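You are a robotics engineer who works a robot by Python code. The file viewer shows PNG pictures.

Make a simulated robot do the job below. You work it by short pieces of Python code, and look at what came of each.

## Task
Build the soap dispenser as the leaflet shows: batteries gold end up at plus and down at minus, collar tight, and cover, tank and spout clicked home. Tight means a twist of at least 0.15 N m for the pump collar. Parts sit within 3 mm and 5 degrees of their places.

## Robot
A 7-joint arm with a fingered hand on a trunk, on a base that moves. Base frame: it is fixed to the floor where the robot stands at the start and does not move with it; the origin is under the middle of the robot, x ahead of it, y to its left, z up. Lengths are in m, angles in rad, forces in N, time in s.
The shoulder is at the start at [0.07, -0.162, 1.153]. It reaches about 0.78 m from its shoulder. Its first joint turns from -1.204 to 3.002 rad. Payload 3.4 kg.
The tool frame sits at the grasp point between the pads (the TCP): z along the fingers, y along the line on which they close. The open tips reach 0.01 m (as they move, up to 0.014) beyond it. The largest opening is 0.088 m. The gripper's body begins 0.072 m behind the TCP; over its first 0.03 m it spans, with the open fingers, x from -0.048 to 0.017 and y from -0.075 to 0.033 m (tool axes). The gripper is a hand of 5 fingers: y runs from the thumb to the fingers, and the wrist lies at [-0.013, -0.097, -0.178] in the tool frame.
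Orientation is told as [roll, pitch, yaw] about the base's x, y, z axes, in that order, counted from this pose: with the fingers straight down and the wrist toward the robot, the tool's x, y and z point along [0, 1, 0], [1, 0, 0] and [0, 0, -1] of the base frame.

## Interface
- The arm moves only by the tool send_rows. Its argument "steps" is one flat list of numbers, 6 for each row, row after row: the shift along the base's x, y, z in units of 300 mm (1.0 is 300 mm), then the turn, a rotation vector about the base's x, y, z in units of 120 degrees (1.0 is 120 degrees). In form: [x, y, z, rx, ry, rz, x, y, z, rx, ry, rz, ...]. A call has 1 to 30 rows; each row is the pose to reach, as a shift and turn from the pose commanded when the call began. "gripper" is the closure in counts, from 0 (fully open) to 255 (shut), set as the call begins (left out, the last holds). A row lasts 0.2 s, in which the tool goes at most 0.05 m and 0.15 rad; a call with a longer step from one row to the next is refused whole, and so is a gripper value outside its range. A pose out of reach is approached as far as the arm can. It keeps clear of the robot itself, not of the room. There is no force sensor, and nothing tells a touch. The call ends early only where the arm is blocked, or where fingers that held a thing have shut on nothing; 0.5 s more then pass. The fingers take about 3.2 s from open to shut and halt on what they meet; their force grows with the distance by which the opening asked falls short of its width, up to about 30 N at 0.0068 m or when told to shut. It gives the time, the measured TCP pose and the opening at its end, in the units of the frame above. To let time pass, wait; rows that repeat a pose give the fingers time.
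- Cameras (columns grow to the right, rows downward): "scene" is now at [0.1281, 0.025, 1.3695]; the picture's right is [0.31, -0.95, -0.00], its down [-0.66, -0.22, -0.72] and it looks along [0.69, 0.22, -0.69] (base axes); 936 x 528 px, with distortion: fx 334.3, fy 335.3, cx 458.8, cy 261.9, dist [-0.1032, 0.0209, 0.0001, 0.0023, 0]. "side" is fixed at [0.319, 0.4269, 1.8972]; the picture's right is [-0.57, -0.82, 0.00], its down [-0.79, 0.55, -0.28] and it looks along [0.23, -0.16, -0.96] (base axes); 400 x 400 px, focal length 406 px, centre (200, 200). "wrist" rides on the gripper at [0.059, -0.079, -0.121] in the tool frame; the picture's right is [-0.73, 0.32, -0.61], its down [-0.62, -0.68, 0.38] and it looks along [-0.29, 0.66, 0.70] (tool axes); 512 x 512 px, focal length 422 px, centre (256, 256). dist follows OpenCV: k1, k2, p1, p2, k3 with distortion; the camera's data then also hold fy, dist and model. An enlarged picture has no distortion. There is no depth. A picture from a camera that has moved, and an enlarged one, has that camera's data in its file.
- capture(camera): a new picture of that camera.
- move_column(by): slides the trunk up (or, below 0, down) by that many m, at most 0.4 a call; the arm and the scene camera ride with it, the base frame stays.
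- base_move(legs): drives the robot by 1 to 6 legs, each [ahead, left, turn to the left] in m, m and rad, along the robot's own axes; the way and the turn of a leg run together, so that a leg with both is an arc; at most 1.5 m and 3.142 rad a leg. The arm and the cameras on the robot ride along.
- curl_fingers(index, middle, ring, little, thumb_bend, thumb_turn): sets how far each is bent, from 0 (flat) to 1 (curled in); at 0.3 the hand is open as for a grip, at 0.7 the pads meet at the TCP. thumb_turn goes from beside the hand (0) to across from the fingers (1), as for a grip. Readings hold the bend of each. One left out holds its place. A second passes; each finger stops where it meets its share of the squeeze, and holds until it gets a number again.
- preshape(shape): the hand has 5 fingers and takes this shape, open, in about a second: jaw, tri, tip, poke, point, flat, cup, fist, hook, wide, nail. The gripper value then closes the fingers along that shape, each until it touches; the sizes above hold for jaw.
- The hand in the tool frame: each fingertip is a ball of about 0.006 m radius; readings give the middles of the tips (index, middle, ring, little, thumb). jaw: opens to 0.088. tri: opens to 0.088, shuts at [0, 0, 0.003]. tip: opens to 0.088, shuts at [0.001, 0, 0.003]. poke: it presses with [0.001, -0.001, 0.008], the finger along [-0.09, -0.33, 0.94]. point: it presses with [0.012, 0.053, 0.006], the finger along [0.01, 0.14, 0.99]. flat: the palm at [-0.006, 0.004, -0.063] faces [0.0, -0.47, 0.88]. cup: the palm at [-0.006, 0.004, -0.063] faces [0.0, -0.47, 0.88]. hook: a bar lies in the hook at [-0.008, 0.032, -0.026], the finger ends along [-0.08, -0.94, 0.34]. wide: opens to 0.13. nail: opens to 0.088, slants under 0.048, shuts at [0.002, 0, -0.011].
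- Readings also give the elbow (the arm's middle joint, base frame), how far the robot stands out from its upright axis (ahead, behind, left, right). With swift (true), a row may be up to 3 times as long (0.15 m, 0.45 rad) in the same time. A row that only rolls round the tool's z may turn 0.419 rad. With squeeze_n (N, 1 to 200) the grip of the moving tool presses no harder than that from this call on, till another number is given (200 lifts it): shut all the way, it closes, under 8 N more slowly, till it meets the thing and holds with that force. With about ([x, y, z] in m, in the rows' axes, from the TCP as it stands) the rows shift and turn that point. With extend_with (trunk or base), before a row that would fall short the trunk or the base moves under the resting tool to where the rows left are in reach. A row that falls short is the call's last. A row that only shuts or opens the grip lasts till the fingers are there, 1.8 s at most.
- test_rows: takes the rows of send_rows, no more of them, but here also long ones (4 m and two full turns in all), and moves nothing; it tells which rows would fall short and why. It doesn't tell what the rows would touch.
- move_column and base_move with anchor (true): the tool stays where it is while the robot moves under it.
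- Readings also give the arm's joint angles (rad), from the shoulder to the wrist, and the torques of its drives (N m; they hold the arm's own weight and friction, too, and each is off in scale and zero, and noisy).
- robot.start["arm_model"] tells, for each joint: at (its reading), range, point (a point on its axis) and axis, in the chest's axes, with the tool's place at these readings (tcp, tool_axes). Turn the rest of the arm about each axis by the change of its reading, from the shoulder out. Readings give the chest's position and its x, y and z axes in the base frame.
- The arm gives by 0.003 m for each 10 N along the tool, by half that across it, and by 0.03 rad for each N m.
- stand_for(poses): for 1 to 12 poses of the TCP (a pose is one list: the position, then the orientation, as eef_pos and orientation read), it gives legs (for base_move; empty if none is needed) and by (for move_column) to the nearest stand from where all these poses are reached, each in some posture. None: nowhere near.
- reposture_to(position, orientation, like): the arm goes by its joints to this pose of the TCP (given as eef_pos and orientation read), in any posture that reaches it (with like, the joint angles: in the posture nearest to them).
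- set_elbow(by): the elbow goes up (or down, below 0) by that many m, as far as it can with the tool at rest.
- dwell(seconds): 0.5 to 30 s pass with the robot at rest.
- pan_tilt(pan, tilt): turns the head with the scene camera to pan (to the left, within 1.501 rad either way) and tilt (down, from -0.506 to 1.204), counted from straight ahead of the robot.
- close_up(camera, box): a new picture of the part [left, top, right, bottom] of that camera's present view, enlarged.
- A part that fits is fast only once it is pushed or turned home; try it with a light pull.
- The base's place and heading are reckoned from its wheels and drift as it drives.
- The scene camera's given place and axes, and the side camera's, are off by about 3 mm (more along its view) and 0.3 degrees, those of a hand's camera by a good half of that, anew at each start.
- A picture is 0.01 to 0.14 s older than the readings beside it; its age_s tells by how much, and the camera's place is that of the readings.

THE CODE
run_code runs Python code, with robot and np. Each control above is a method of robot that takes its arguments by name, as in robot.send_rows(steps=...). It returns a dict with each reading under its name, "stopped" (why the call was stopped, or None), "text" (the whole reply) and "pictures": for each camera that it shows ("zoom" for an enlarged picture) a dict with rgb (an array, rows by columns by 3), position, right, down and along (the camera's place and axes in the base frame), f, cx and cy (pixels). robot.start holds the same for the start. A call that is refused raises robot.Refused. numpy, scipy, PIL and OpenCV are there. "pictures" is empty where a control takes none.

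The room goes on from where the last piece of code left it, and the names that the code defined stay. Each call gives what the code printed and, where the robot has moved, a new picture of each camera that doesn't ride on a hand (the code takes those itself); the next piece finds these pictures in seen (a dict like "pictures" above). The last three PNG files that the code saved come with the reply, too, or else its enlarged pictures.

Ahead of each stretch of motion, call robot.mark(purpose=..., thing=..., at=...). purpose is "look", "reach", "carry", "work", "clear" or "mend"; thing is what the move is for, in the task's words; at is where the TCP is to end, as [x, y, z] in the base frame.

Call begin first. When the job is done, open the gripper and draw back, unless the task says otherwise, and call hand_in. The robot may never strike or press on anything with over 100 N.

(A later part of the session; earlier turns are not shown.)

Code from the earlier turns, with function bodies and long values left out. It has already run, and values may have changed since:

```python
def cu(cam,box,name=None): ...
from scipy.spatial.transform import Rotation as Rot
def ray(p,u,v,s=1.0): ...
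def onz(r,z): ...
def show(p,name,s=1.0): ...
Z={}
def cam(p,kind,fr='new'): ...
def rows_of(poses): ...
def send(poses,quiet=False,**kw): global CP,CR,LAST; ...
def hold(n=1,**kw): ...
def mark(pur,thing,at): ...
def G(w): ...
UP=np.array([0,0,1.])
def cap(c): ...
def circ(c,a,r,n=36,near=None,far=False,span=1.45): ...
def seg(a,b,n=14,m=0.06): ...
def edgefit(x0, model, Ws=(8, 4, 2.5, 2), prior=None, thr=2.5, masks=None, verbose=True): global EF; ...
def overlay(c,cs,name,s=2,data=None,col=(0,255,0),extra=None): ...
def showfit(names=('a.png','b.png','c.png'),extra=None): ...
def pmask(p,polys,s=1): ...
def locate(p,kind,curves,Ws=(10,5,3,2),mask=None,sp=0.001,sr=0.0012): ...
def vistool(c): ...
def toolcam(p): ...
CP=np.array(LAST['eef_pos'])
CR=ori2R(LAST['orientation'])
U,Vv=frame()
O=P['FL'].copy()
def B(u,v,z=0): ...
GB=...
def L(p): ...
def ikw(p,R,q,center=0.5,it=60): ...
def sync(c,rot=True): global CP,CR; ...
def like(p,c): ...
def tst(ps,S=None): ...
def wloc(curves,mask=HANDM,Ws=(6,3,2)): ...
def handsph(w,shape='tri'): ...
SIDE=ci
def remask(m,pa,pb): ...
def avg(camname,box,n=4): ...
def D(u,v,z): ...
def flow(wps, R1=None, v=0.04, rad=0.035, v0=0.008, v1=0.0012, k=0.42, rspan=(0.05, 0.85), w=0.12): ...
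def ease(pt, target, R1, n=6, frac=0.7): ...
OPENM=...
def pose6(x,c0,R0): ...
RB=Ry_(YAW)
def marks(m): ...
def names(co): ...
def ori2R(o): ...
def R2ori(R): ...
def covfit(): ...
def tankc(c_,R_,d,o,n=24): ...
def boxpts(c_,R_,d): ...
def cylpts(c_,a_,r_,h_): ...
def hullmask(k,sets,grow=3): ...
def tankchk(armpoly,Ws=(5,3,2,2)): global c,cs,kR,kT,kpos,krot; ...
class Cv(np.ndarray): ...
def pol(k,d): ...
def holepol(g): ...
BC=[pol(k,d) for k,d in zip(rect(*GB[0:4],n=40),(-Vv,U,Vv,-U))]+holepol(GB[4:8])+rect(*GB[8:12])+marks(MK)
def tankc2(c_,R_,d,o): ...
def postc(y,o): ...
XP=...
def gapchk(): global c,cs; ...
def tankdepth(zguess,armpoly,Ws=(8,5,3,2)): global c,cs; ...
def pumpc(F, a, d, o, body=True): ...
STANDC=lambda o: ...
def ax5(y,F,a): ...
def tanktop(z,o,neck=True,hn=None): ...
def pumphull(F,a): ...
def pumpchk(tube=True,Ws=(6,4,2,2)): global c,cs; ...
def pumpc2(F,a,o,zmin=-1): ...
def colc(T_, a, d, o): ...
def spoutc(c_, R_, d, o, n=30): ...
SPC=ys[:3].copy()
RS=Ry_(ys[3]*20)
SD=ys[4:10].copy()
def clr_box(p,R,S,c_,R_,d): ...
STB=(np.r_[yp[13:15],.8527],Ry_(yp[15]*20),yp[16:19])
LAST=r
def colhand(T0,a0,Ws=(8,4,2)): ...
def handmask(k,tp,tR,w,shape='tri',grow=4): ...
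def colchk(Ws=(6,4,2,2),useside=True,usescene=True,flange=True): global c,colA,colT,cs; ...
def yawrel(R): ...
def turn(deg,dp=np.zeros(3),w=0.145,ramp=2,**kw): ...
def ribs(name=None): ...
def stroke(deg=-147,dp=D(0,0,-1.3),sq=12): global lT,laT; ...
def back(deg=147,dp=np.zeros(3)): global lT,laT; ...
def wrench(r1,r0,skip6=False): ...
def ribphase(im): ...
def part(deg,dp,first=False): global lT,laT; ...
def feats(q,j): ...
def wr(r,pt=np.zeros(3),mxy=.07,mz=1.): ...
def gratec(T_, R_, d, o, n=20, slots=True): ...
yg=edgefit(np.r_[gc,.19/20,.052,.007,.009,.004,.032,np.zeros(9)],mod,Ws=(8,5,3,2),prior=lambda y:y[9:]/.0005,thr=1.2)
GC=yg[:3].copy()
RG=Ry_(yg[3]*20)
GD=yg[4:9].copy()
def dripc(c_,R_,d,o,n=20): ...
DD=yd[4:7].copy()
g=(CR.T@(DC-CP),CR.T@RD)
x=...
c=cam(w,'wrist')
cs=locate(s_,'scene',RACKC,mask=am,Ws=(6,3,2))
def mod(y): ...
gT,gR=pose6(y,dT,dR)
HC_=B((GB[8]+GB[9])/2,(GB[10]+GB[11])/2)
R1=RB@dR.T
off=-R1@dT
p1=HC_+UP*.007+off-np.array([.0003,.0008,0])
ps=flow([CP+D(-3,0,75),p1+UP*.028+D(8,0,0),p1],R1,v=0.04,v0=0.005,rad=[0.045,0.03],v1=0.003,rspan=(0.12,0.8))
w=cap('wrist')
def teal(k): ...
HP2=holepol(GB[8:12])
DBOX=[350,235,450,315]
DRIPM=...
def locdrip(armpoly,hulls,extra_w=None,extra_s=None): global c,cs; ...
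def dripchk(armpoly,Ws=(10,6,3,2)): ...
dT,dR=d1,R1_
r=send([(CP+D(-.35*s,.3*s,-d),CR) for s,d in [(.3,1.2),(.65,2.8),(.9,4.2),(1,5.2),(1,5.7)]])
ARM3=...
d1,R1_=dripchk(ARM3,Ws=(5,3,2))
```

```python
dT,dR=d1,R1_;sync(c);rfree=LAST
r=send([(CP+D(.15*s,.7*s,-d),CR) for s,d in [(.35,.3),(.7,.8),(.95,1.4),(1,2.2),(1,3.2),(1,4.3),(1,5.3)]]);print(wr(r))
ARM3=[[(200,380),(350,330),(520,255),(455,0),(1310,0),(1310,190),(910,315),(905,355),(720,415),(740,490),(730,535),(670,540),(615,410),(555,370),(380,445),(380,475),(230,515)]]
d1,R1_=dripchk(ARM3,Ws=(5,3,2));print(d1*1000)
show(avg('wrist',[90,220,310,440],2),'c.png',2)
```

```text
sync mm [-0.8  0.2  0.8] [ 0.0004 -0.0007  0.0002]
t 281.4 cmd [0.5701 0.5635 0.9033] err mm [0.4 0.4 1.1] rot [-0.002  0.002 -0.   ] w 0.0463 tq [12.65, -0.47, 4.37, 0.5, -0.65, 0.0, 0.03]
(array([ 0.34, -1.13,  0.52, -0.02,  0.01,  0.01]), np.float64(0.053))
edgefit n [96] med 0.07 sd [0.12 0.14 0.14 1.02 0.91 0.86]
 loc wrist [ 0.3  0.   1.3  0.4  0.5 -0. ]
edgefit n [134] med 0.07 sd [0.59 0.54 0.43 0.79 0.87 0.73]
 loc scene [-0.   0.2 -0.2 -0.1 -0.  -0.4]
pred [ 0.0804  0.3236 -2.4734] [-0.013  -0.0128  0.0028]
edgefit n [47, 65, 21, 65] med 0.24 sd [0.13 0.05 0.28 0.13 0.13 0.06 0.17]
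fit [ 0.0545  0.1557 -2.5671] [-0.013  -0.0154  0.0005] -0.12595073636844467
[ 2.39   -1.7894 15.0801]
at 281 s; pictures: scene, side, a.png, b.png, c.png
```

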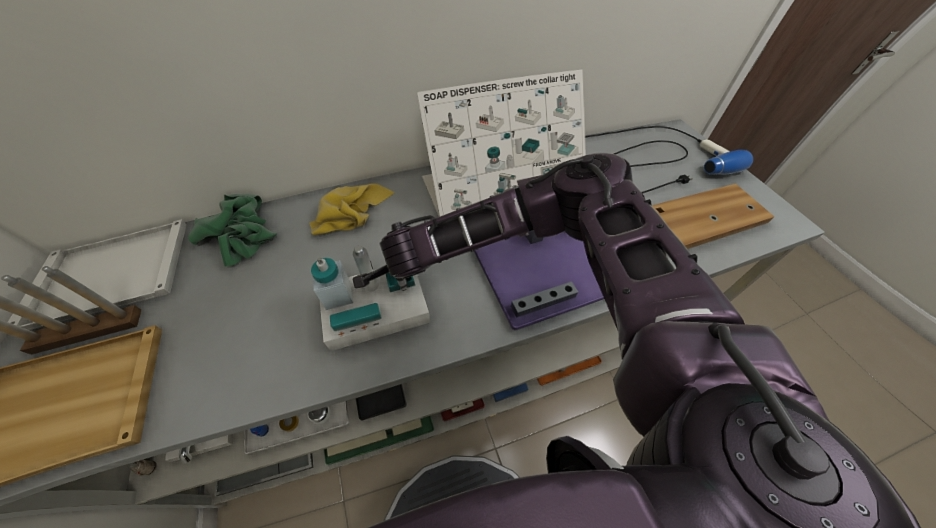

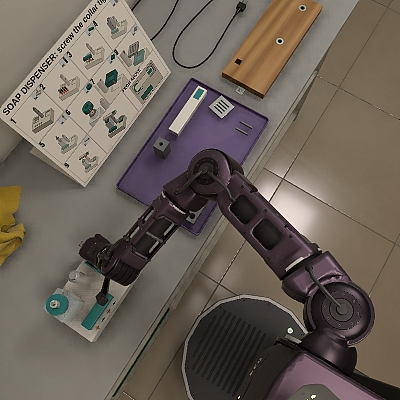

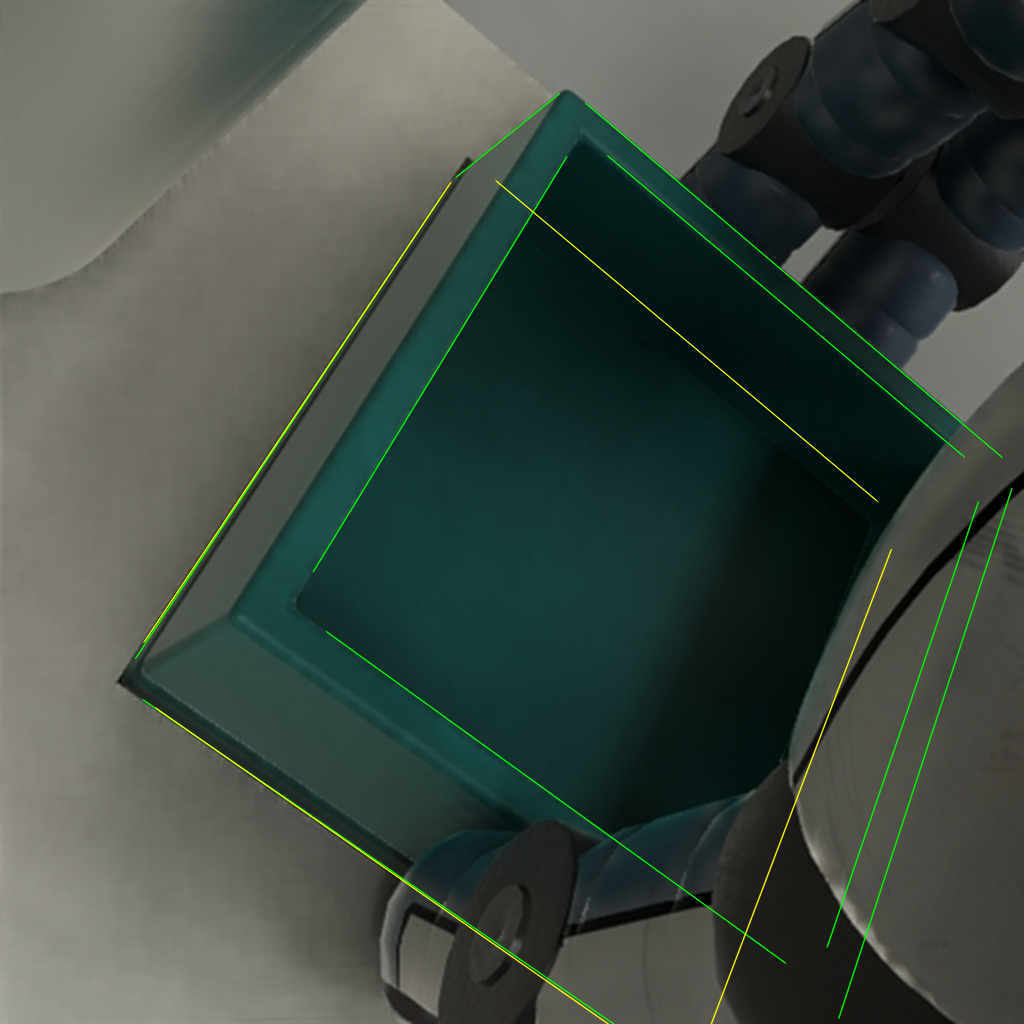

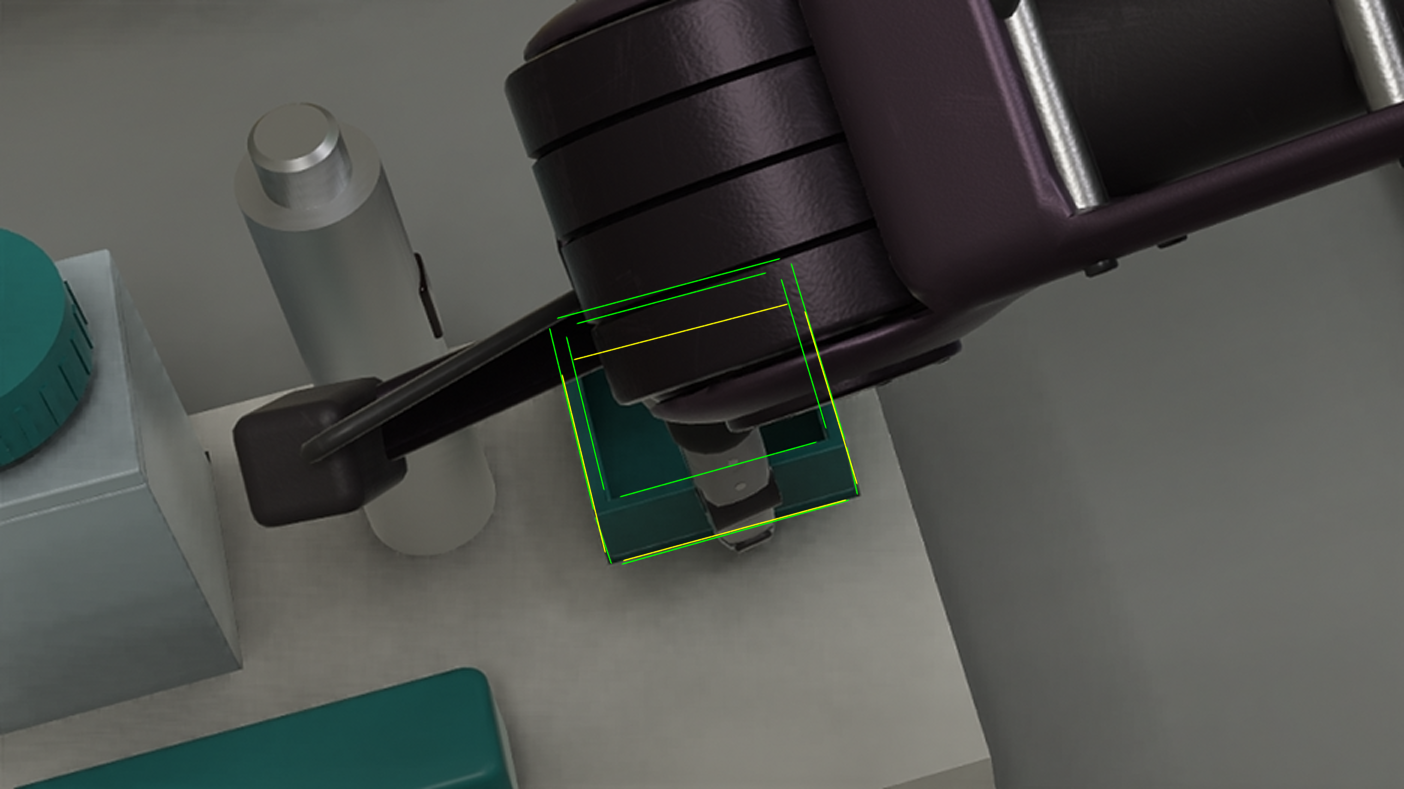

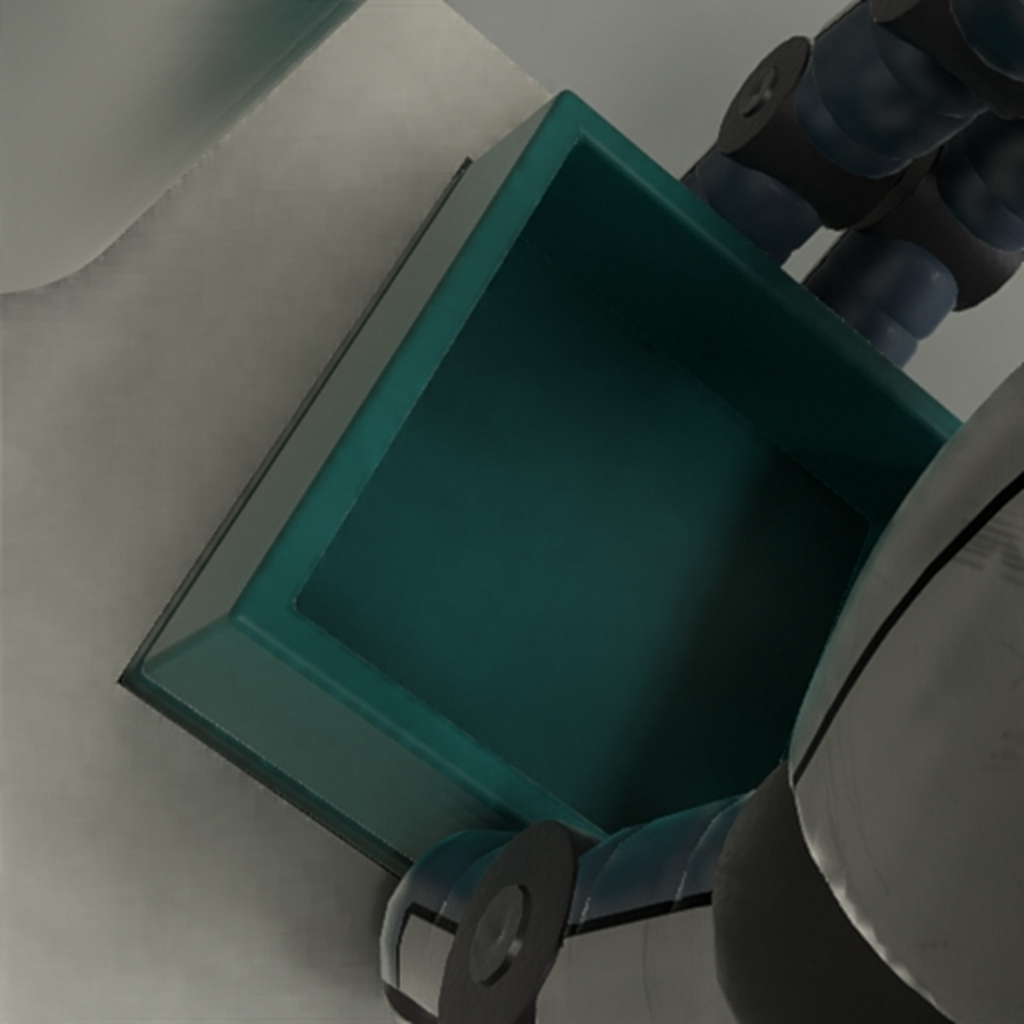

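```python
sync(c)
r=send([(CP-UP*d,CR) for d in(.0012,.0023)]);print(wr(r))
mark('clear','drip tray',CP)
r=hold(1,gripper=G(0.060))
dT=d1+np.array([0,0,.003]);d1,R1_=dripchk(ARM3,Ws=(10,5,3,2))
print('grate in spout axes',RS.T@(GC-SPC))
k=Z['grate8'];print('rim',[(RG.T@(onz(ray(k,*uv,1.5),.8647)-GC)*1000).round(1) for uv in[(720,225),(860,385),(1000,540)]])
GT_=np.array([.001,-.002,-.0012])
for a_ in (0,-90):
    R_=ori2R([0,0,yg[3]*20+np.radians(a_)]);p_=GC-R_@GT_;hov=p_+UP*.02
    ps=flow([CP+D(0,0,50),hov+D(-30,-5,60),hov],R_,v=0.045,rad=[0.03,0.045],v1=0.006,rspan=(0.3,0.95))+[(p_,R_)]
    qq=np.array(LAST['joint angles'])
    for p,R in ps: qq,e_,m_=ikw(p,R,qq,center=0.1,it=25)
    print(a_,clr_box(p_,R_,handsph(.060,'tri'),SPC,RS,SD),qq.round(2),round(e_,4),round(m_,2),robot.test_rows(steps=rows_of(ps[-30:]))['text'][:200])
```

```text
sync mm [ 0.4  0.1 -0. ] [-0.0001  0.0006 -0.0003]
t 282.1 cmd [0.5706 0.5636 0.901 ] err mm [ 0.5 -0.1  0.6] rot [ 0.001 -0.    -0.   ] w 0.0464 tq [11.46, -0.14, 3.88, 0.53, -0.49, -0.09, 0.02]
(array([ 0.  , -0.69,  1.8 , -0.03,  0.02,  0.03]), np.float64(0.053))
t 283.4 cmd [0.5706 0.5636 0.901 ] err mm [ 0.5 -0.1  1. ] rot [ 0.001 -0.    -0.   ] w 0.0625 tq [12.27, -0.4, 4.11, 0.65, -0.39, 0.02, -0.01]
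edgefit n [97] med 0.24 sd [0.12 0.14 0.14 1.04 0.95 0.88]
 loc wrist [-0.3  0.2  0.8  0.3  1.1 -0.8]
edgefit n [137] med 0.02 sd [0.58 0.54 0.43 0.79 0.87 0.72]
 loc scene [-0.1  0.2 -0.1 -0.  -0.  -0.4]
pred [ 0.5756  0.1952 -8.3374] [-0.013  -0.0126  0.0031]
edgefit n [47, 60, 27, 60] med 0.37 sd [0.15 0.06 0.27 0.14 0.14 0.08 0.16]
fit [ 0.6135 -0.3002 -6.882 ] [-0.0042 -0.0107 -0.0081] -0.24890468518436631
grate in spout axes [ 0.0657 -0.0695 -0.0034]
rim [array([30.2, 28.5, -1. ]), array([38.1, -6.6, -1. ]), array([ 46., -39.,  -1.])]
0 (2.9, 3) [ 1.02  1.13 -1.63  0.69  2.25 -0.43 -0.55] 0.0 0.61 every row is in reach
fingertips at the last pose, as now bent (base frame): [[0.793, 0.079, 0.86], [0.796, 0.065, 0.862], [0.755, 0.044, 0.913], [0.757, 0.034, 0.919], [0.721, 0.059, 0.862]]
-90 (35.9, 10) [ 1.19  0.73 -2.01  0.32  1.43 -1.06  1.71] 0.0 0.29 every row is in reach
fingertips at the last pose, as now bent (base frame): [[0.768, 0.028, 0.86], [0.754, 0.025, 0.862], [0.733, 0.066, 0.913], [0.723, 0.064, 0.919], [0.748, 0.1, 0.862]]
at 283 s; pictures: scene, side, a.png, b.png
```

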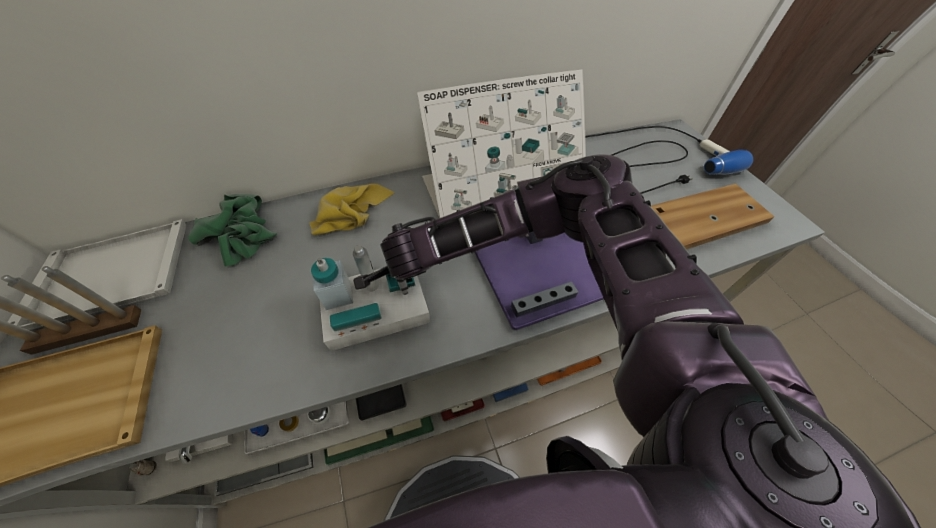

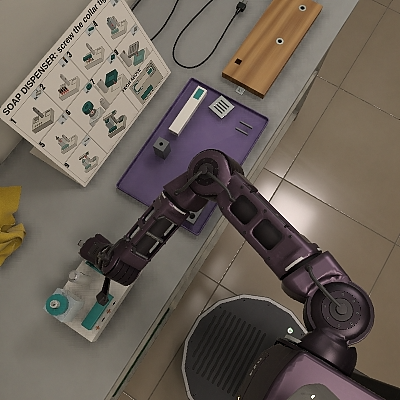

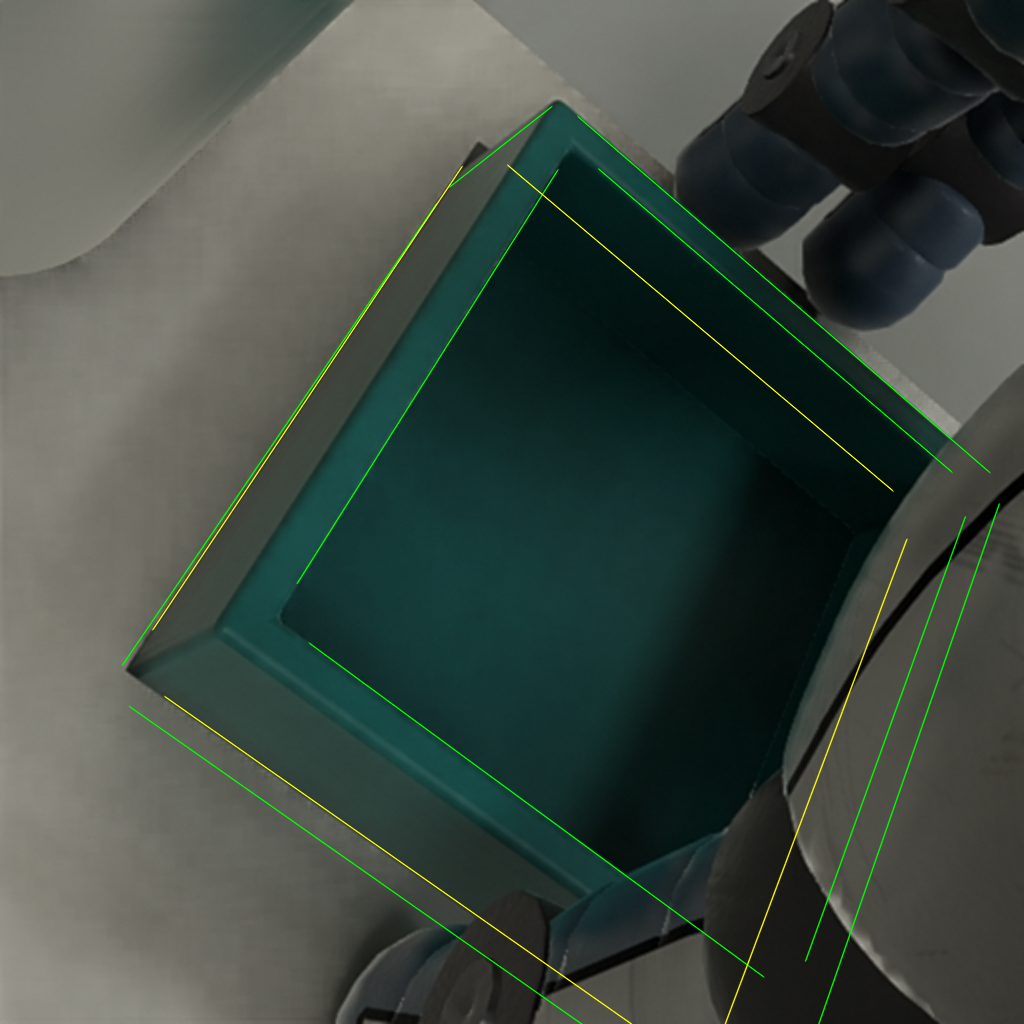

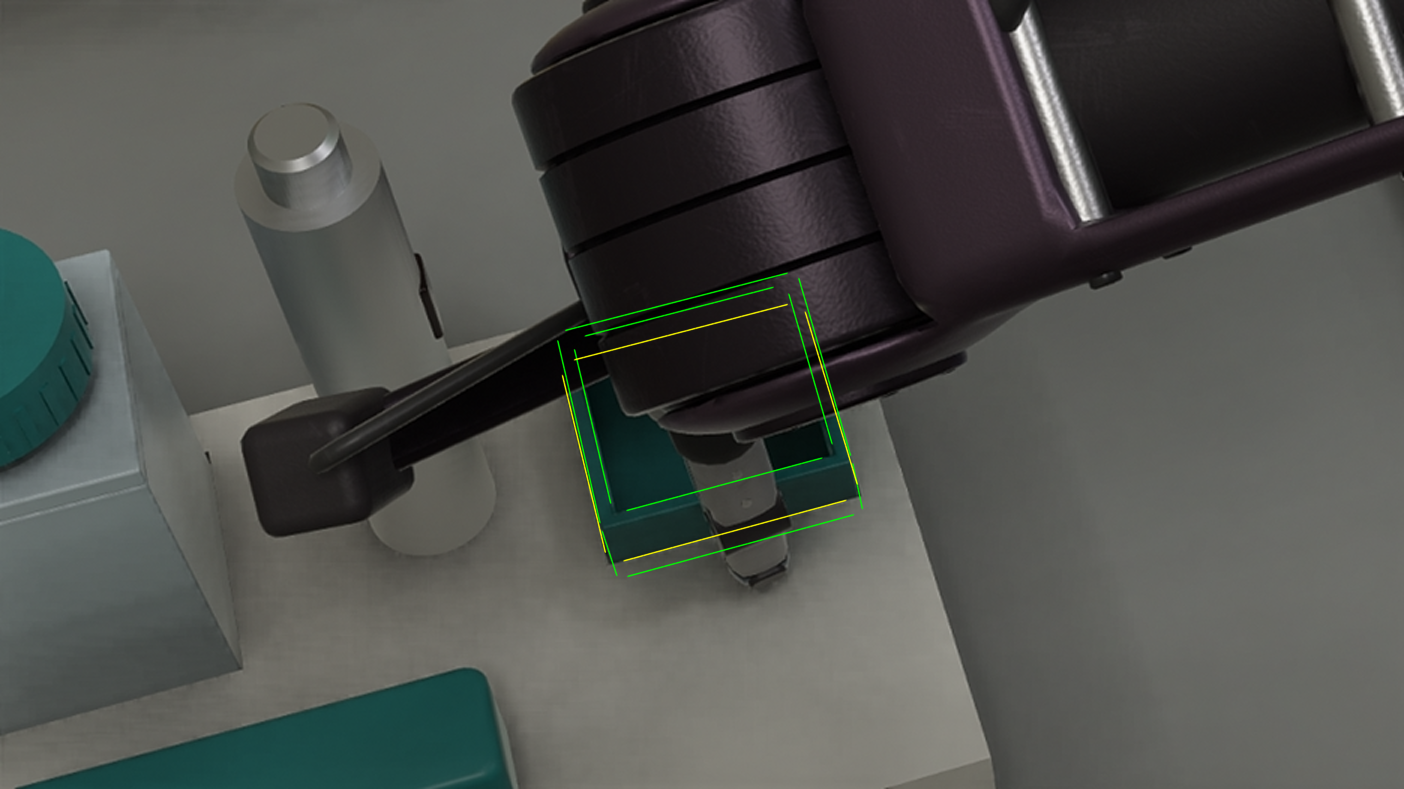

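```python
tp,tR=vistool(c);S_=handsph(.0605,'tri');print(LAST['fingertips'])
def sphc(k,tp,tR,S): return [circ(tp+tR@q[:3],tp+tR@q[:3]-k['position'],q[3],24) for q in S]
ks=like(avg('side',[62,222,128,288],3),SIDE)
overlay(ks,sphc(ks,tp,tR,S_[[0,1,2,3,4,18,19,20,21,22]]),'b.png',2.5)
overlay(c,sphc(c,tp,tR,S_[[0,1,2,3,4,9,10]]),'a.png',2)
k=Z['tank6'];print(S_[:5])
```

```text
[[0.007, 0.0378, 0.0047], [-0.0066, 0.0383, 0.0027], [-0.0217, -0.0063, -0.0485], [-0.0321, -0.0064, -0.0542], [-0.0003, -0.0371, 0.003]]
[[ 0.006   0.0362  0.004   0.0062]
 [ 0.006   0.0402 -0.012   0.008 ]
 [ 0.0077  0.0409 -0.0197  0.008 ]
 [ 0.0093  0.0415 -0.0273  0.008 ]
 [ 0.011   0.0421 -0.035   0.008 ]]
at 283 s; pictures: b.png, a.png
```

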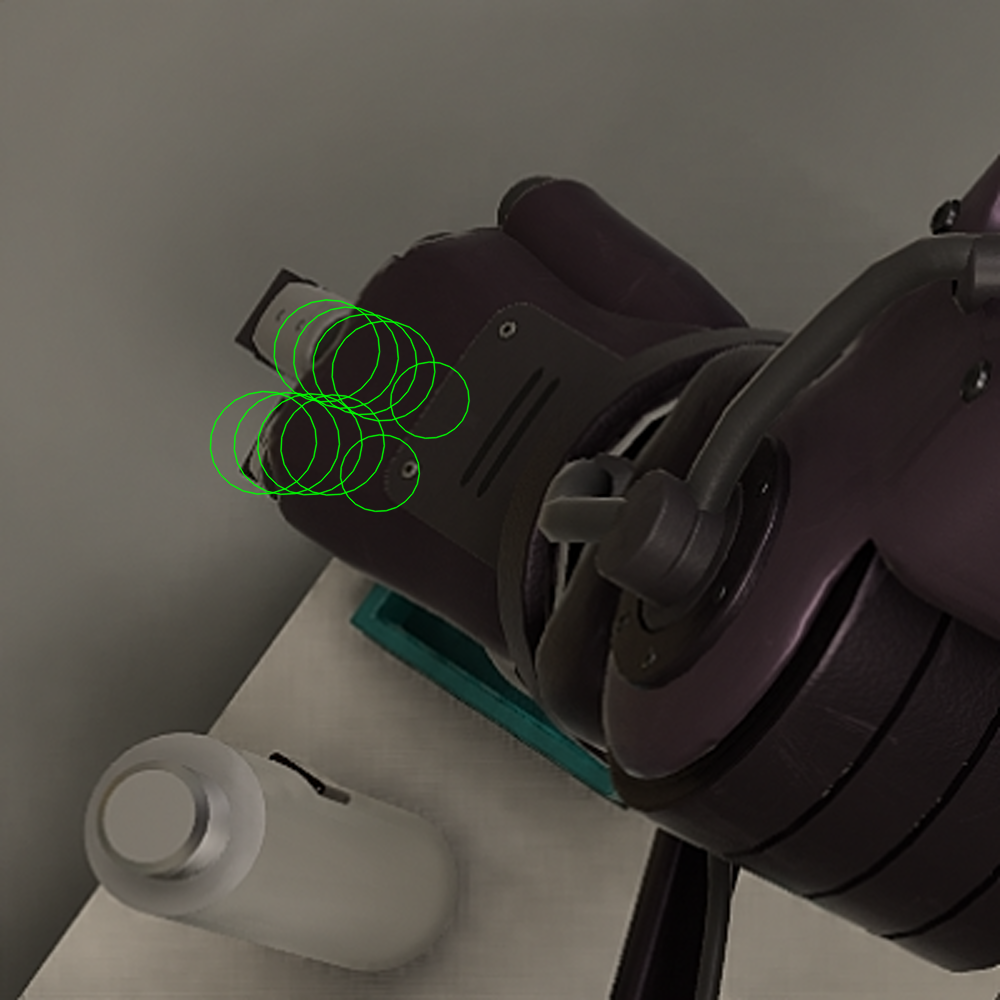

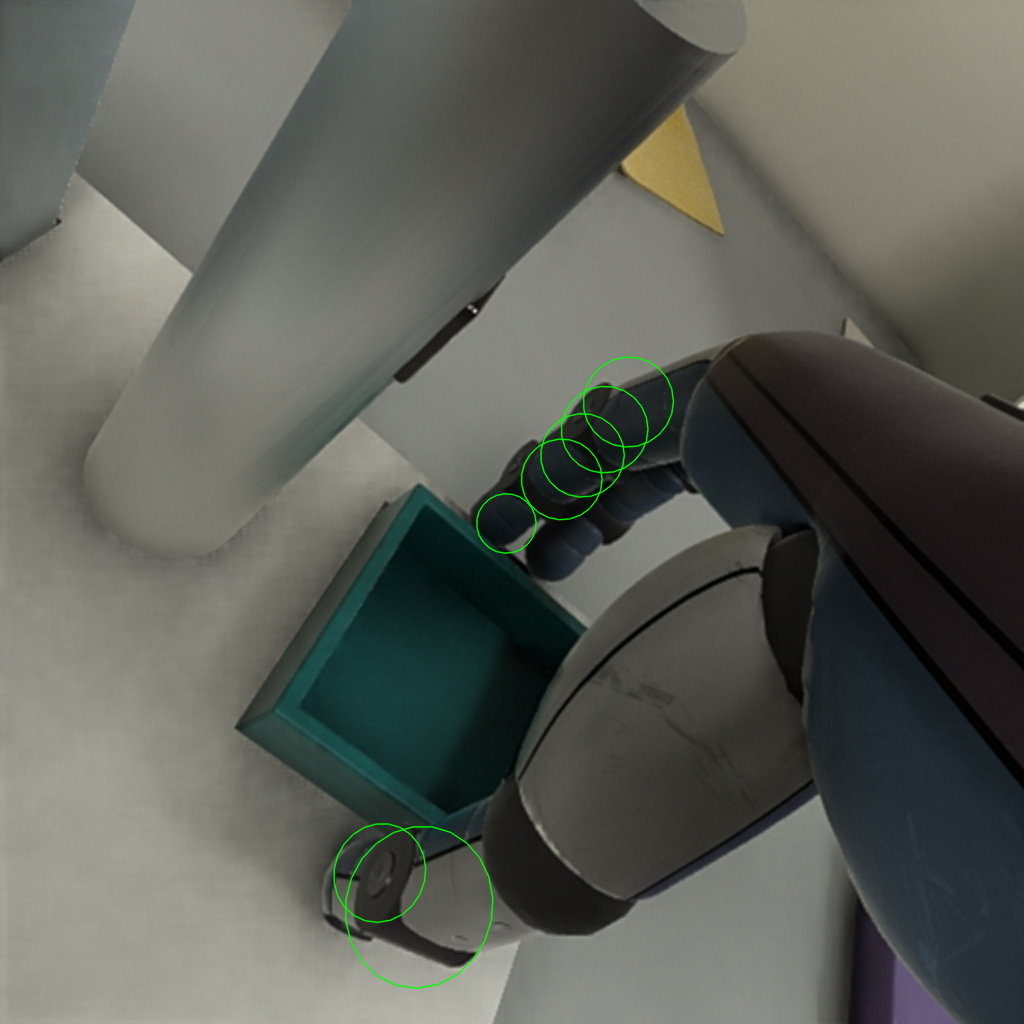

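```python
Rg=ori2R([0,0,yg[3]*20]);GT_=np.array([.0055,-.0015,-.0012]);pg=GC-Rg@GT_;hov=pg+UP*.022-Rg[:,1]*.003
ps=flow([CP+D(3,0,55),hov+D(-25,-12,65),hov],Rg,v=0.045,rad=[0.035,0.045],v1=0.005,rspan=(0.3,0.9))
S_=handsph(.06,'tri');tst(ps,S_);m1=min(clr_box(p,R,S_,*STB)[0] for p,R in ps);m2=min(clr_box(p,R,S_,SPC,RS,SD)[0] for p,R in ps);print(m1,m2,[L(p).round(0).tolist() for p,R in ps])
assert m1>12 and m2>6
mark('reach','grate',pg)
r=send(ps);print(r['joint angles'],r['fingertips'])
c=wloc(lambda c:gratec(GC,RG,GD,c['position'])+spoutc(SPC,RS,SD,c['position']),mask=OPENM,Ws=(8,4,2));showfit(['a.png'])
tp,tR=vistool(c);print(tR.T@(GC-tp)*1000)
s_=avg('scene',DBOX,3);k=cam(s_,'scene');Z['drip10']=locate(s_,'scene',[BC[0],BC[1]]+postc(XP,k['position']),Ws=(6,3,2));Z['drip10s']=like(avg('side',[65,225,135,295],3),SIDE)
def mod(y):
    g1=pose6(y,HC_-UP*.0075,RB);o=[]
    for k in(Z['drip10'],Z['drip10s']):
        cv=dripc(*g1,DD,k['position']);o+=[(k,cv[-4:]+[q for q in cv[:-4] if q[:,2].min()>O[2]+.006])]
    return o
y=edgefit(np.zeros(6),mod,Ws=(4,3,2),prior=lambda y:y/.001,thr=1.2);showfit(['b.png']);DP,DRF=pose6(y,HC_-UP*.0075,RB);print('drip tray',L(DP)-L(HC_),Rot.from_matrix(RB.T@DRF).as_rotvec())
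show(cu('scene',[570,190,660,260]),'c.png',1.4)
```

```text
20 every row is in reach [(25.9, 9), (7.4, 9), (28.3, 52)]
32.0 11.6 [[169.0, 96.0, 18.0], [170.0, 96.0, 31.0], [175.0, 96.0, 51.0], [203.0, 94.0, 65.0], [248.0, 90.0, 65.0], [293.0, 86.0, 64.0], [337.0, 83.0, 64.0], [382.0, 79.0, 63.0], [427.0, 76.0, 63.0], [472.0, 72.0, 63.0], [517.0, 68.0, 62.0], [562.0, 65.0, 62.0], [607.0, 61.0, 61.0], [651.0, 58.0, 59.0], [682.0, 59.0, 41.0], [694.0, 62.0, 23.0], [698.0, 64.0, 12.0], [701.0, 66.0, 5.0], [702.0, 67.0, 0.0], [704.0, 67.0, -4.0]]
t 287.9 cmd [0.7557 0.0601 0.8865] err mm [-1.   0.   0.2] rot [-0.005  0.001 -0.002] w 0.0594 tq [8.5, 5.81, 2.58, -1.1, -0.03, 0.55, 0.04]
[1.14, 1.206, -1.78, 0.824, 2.197, -0.403, -0.436] [[0.0073, 0.0364, 0.0043], [-0.0063, 0.0357, 0.0034], [-0.0208, -0.0053, -0.0464], [-0.0302, -0.0072, -0.0526], [0.0002, -0.0377, 0.0021]]
edgefit n [359] med 0.25 sd [0.19 0.21 0.16 1.12 1.09 0.77]
 loc wrist [ 0.2  1.3  0.5  0.  -0.6  0.3]
 vis-cmd [-0.4 -1.9 -1.4]  vis-read (tool) [-2.   0.2  1.7]
[ 7.3515  2.2808 19.3197]
edgefit n [147] med 0.12 sd [0.54 0.57 0.48 0.92 0.78 0.78]
 loc scene [-0.1  0.3 -0.2 -0.   0.2 -0.2]
edgefit n [138, 140] med 0.25 sd [0.12 0.13 0.18 0.32 0.2  0.15]
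drip tray [ 0.0527  0.6547 -7.6933] [-0.0002 -0.0038 -0.002 ]
at 288 s; pictures: scene, side, a.png, b.png, c.png
```

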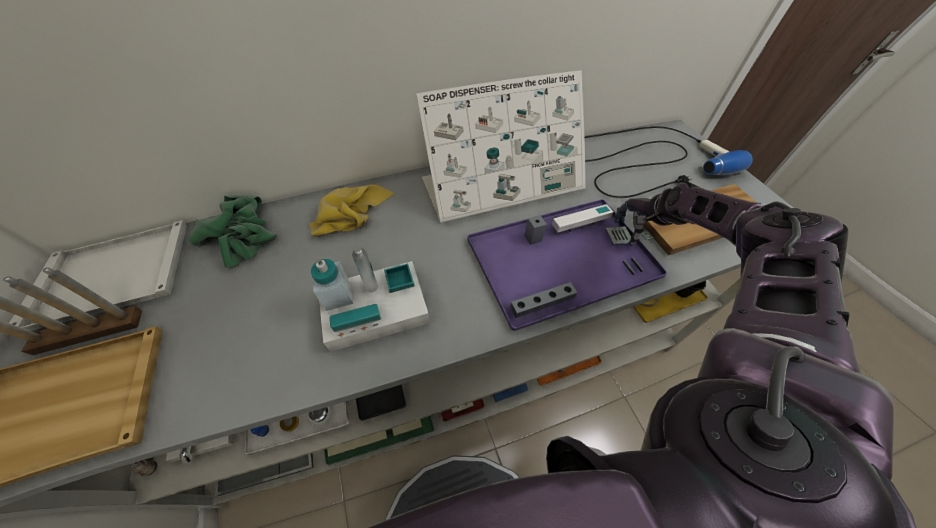

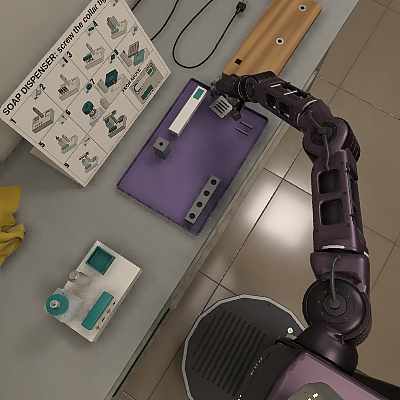

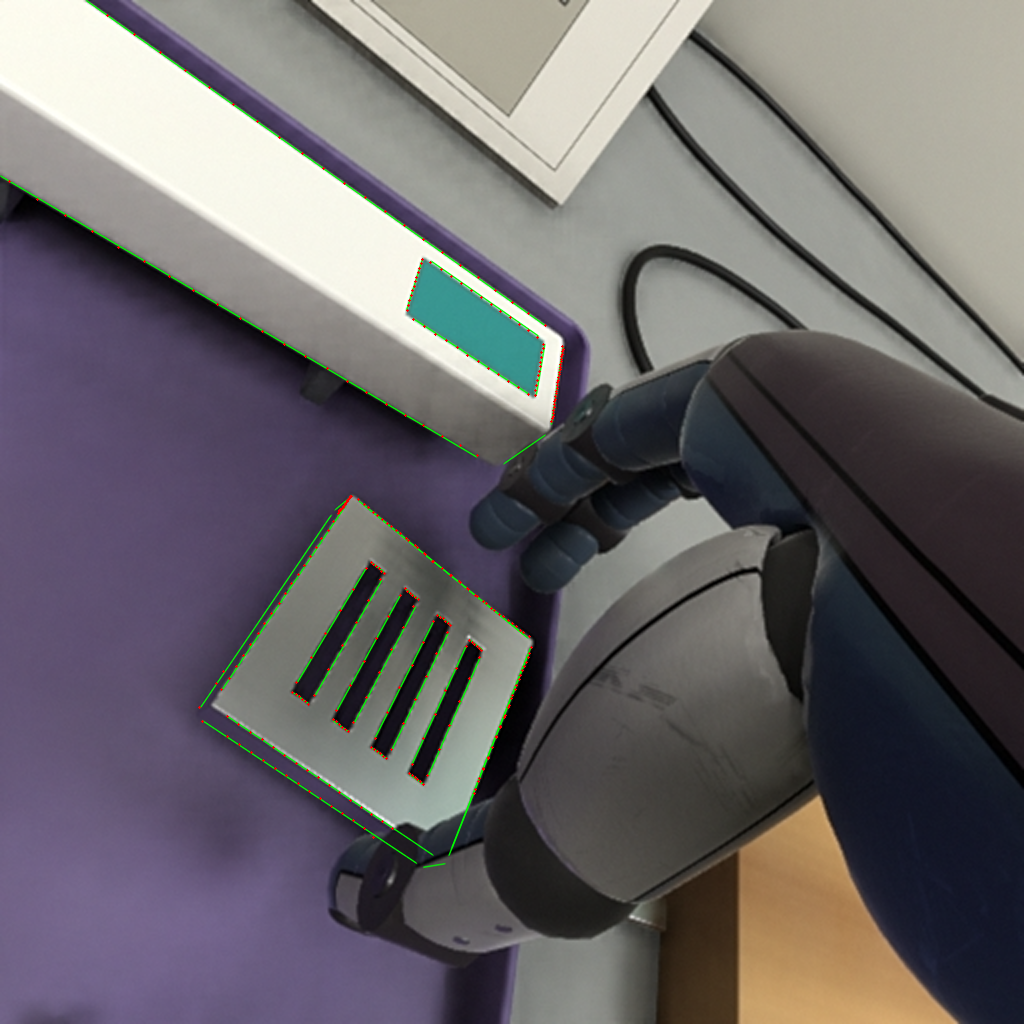

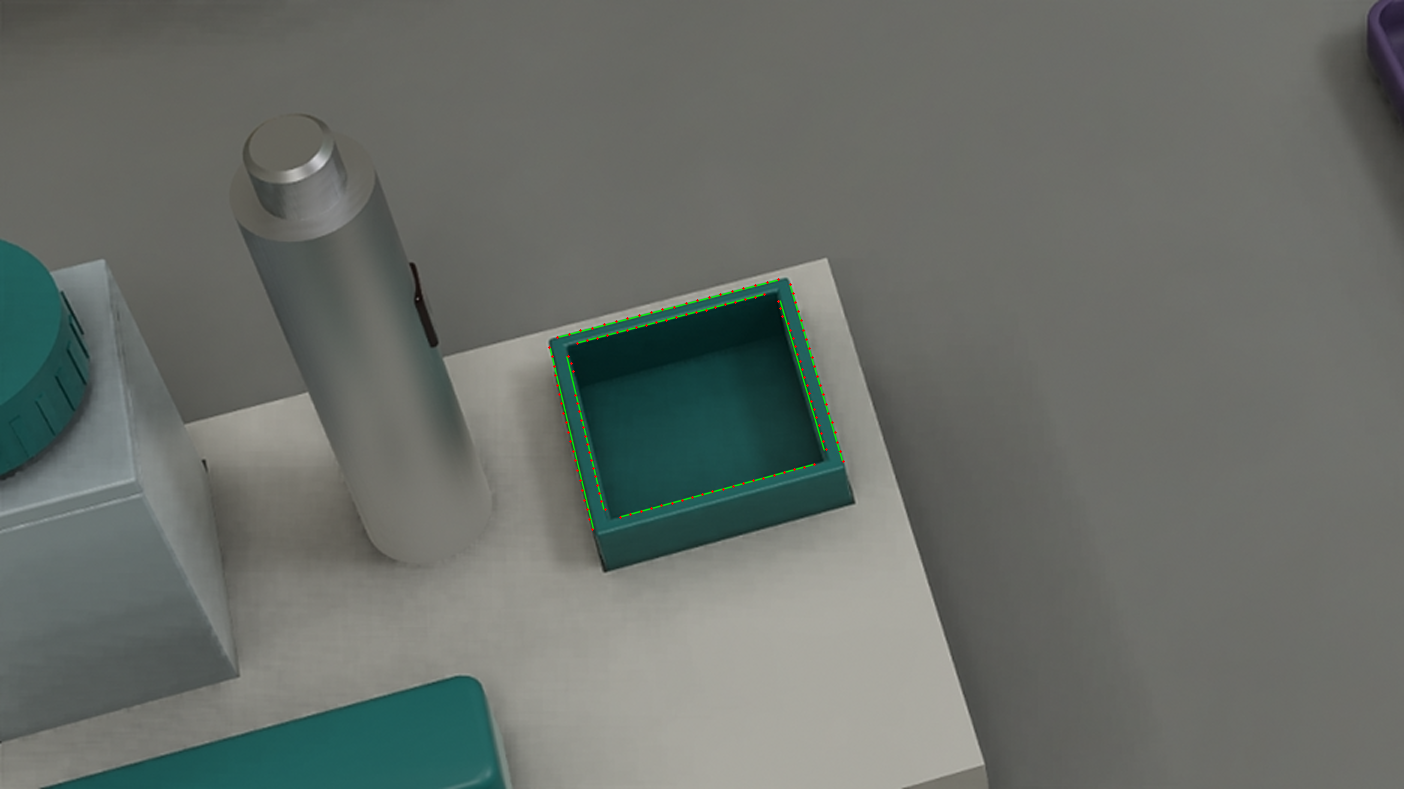

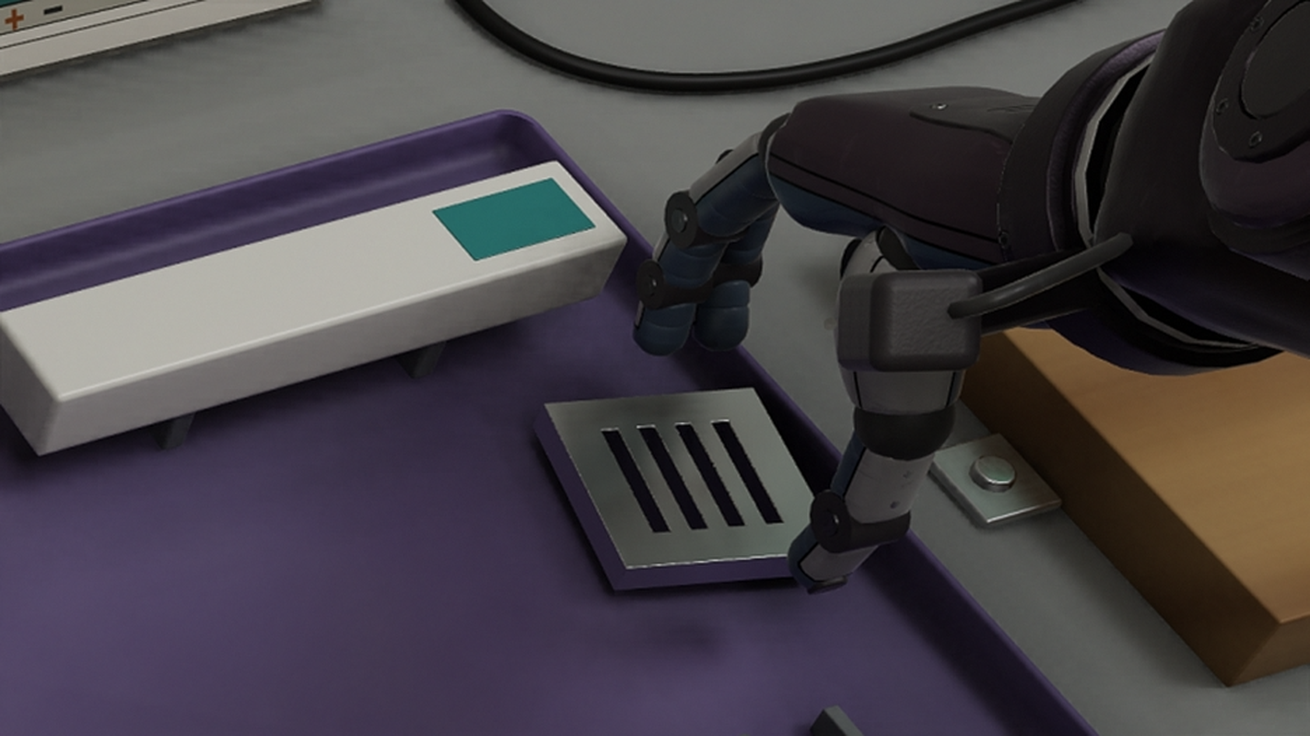

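```python
import inspect
sync(c)
send(ease(GT_,GC,Rg,6,0.45),gripper=G(0.057))
w=cap('wrist');show(w,'a.png') if 'show' in globals() else None
```

```text
sync mm [-0.4 -1.9 -1.4] [-0.0041 -0.     -0.001 ]
t 290.0 cmd [0.7587 0.0606 0.8645] err mm [-0.2  3.1  1.8] rot [-0.005  0.001 -0.002] w 0.0571 tq [8.64, 6.69, 2.41, -1.2, 0.01, 0.46, 0.05]
at 290 s; pictures: scene, side, a.png
```

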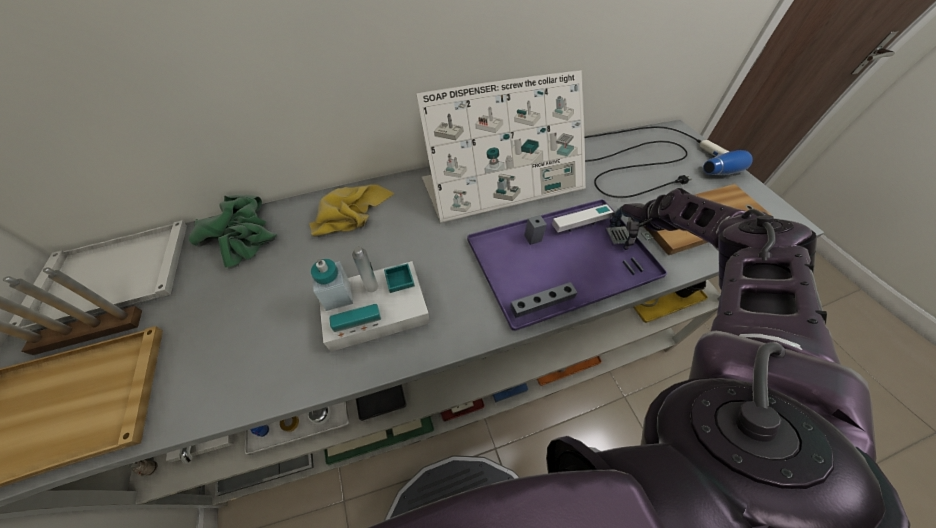

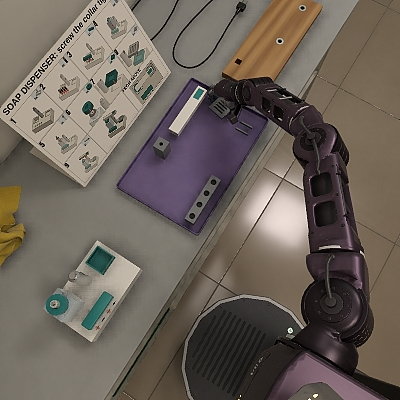

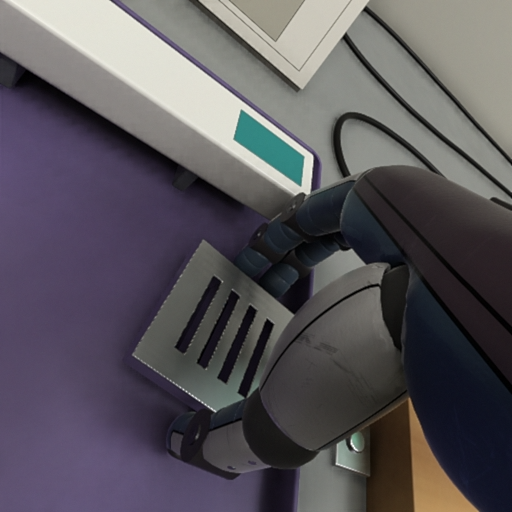

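```python
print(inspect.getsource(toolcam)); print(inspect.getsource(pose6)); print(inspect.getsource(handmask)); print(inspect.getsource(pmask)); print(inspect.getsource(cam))
w=cap('wrist');k=cam(w,'wrist')
GRM=[(470,520),(600,380),(720,330),(800,325),(1024,390),(1024,1024),(900,1024),(810,810),(600,950),(450,965),(325,905),(335,825),(400,812),(432,822),(495,790),(515,740),(545,680),(585,628),(560,600),(515,570)]
hm=pmask(w,GRM,2)
x=edgefit(np.zeros(6),lambda x:[(k,gratec(*pose6(x,GC,RG),GD,k['position']))],Ws=(8,4,2,2),prior=lambda x:x/np.array([.003]*3+[.01]*3),masks=[hm])
g,Rq=pose6(x,GC,RG);tp,tR=vistool(k);print(x,(tR.T@(g-tp)*1000).round(1));showfit(('a.png',))
```

```text
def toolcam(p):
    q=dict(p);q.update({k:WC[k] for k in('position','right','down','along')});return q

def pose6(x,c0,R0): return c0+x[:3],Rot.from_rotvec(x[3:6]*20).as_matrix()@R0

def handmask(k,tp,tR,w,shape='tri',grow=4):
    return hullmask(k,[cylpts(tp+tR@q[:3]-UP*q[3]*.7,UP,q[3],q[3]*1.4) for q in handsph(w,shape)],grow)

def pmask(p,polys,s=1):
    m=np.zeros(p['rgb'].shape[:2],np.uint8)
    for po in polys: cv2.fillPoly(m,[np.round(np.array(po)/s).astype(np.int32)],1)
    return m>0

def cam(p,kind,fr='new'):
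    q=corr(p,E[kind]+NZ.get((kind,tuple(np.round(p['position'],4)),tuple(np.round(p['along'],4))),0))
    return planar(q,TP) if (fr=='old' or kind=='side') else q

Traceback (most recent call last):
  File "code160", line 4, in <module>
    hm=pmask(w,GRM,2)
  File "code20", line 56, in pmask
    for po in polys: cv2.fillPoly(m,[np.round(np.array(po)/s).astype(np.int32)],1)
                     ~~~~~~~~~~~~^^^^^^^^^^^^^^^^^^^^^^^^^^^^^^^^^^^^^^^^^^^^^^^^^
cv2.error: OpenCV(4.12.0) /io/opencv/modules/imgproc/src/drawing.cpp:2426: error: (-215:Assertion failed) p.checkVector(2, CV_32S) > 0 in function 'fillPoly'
at 290 s; pictures: none, as the robot has not moved
```

```python
GRM=[GRM]
hm=pmask(w,GRM,2)
x=edgefit(np.zeros(6),lambda x:[(k,gratec(*pose6(x,GC,RG),GD,k['position']))],Ws=(8,4,2,2),prior=lambda x:x/np.array([.003]*3+[.0005]*3),masks=[hm])
g,Rq=pose6(x,GC,RG);tp,tR=vistool(k);print(x,(tR.T@(g-tp)*1000).round(1));showfit(('a.png',))
```

```text
edgefit n [187] med 0.24 sd [0.21 0.09 0.33 0.28 0.26 0.16]
[ 0.0008  0.0011  0.0008 -0.0001 -0.0002  0.0001] [ 4.2 -1.6 -0.4]
at 290 s; pictures: a.png
```

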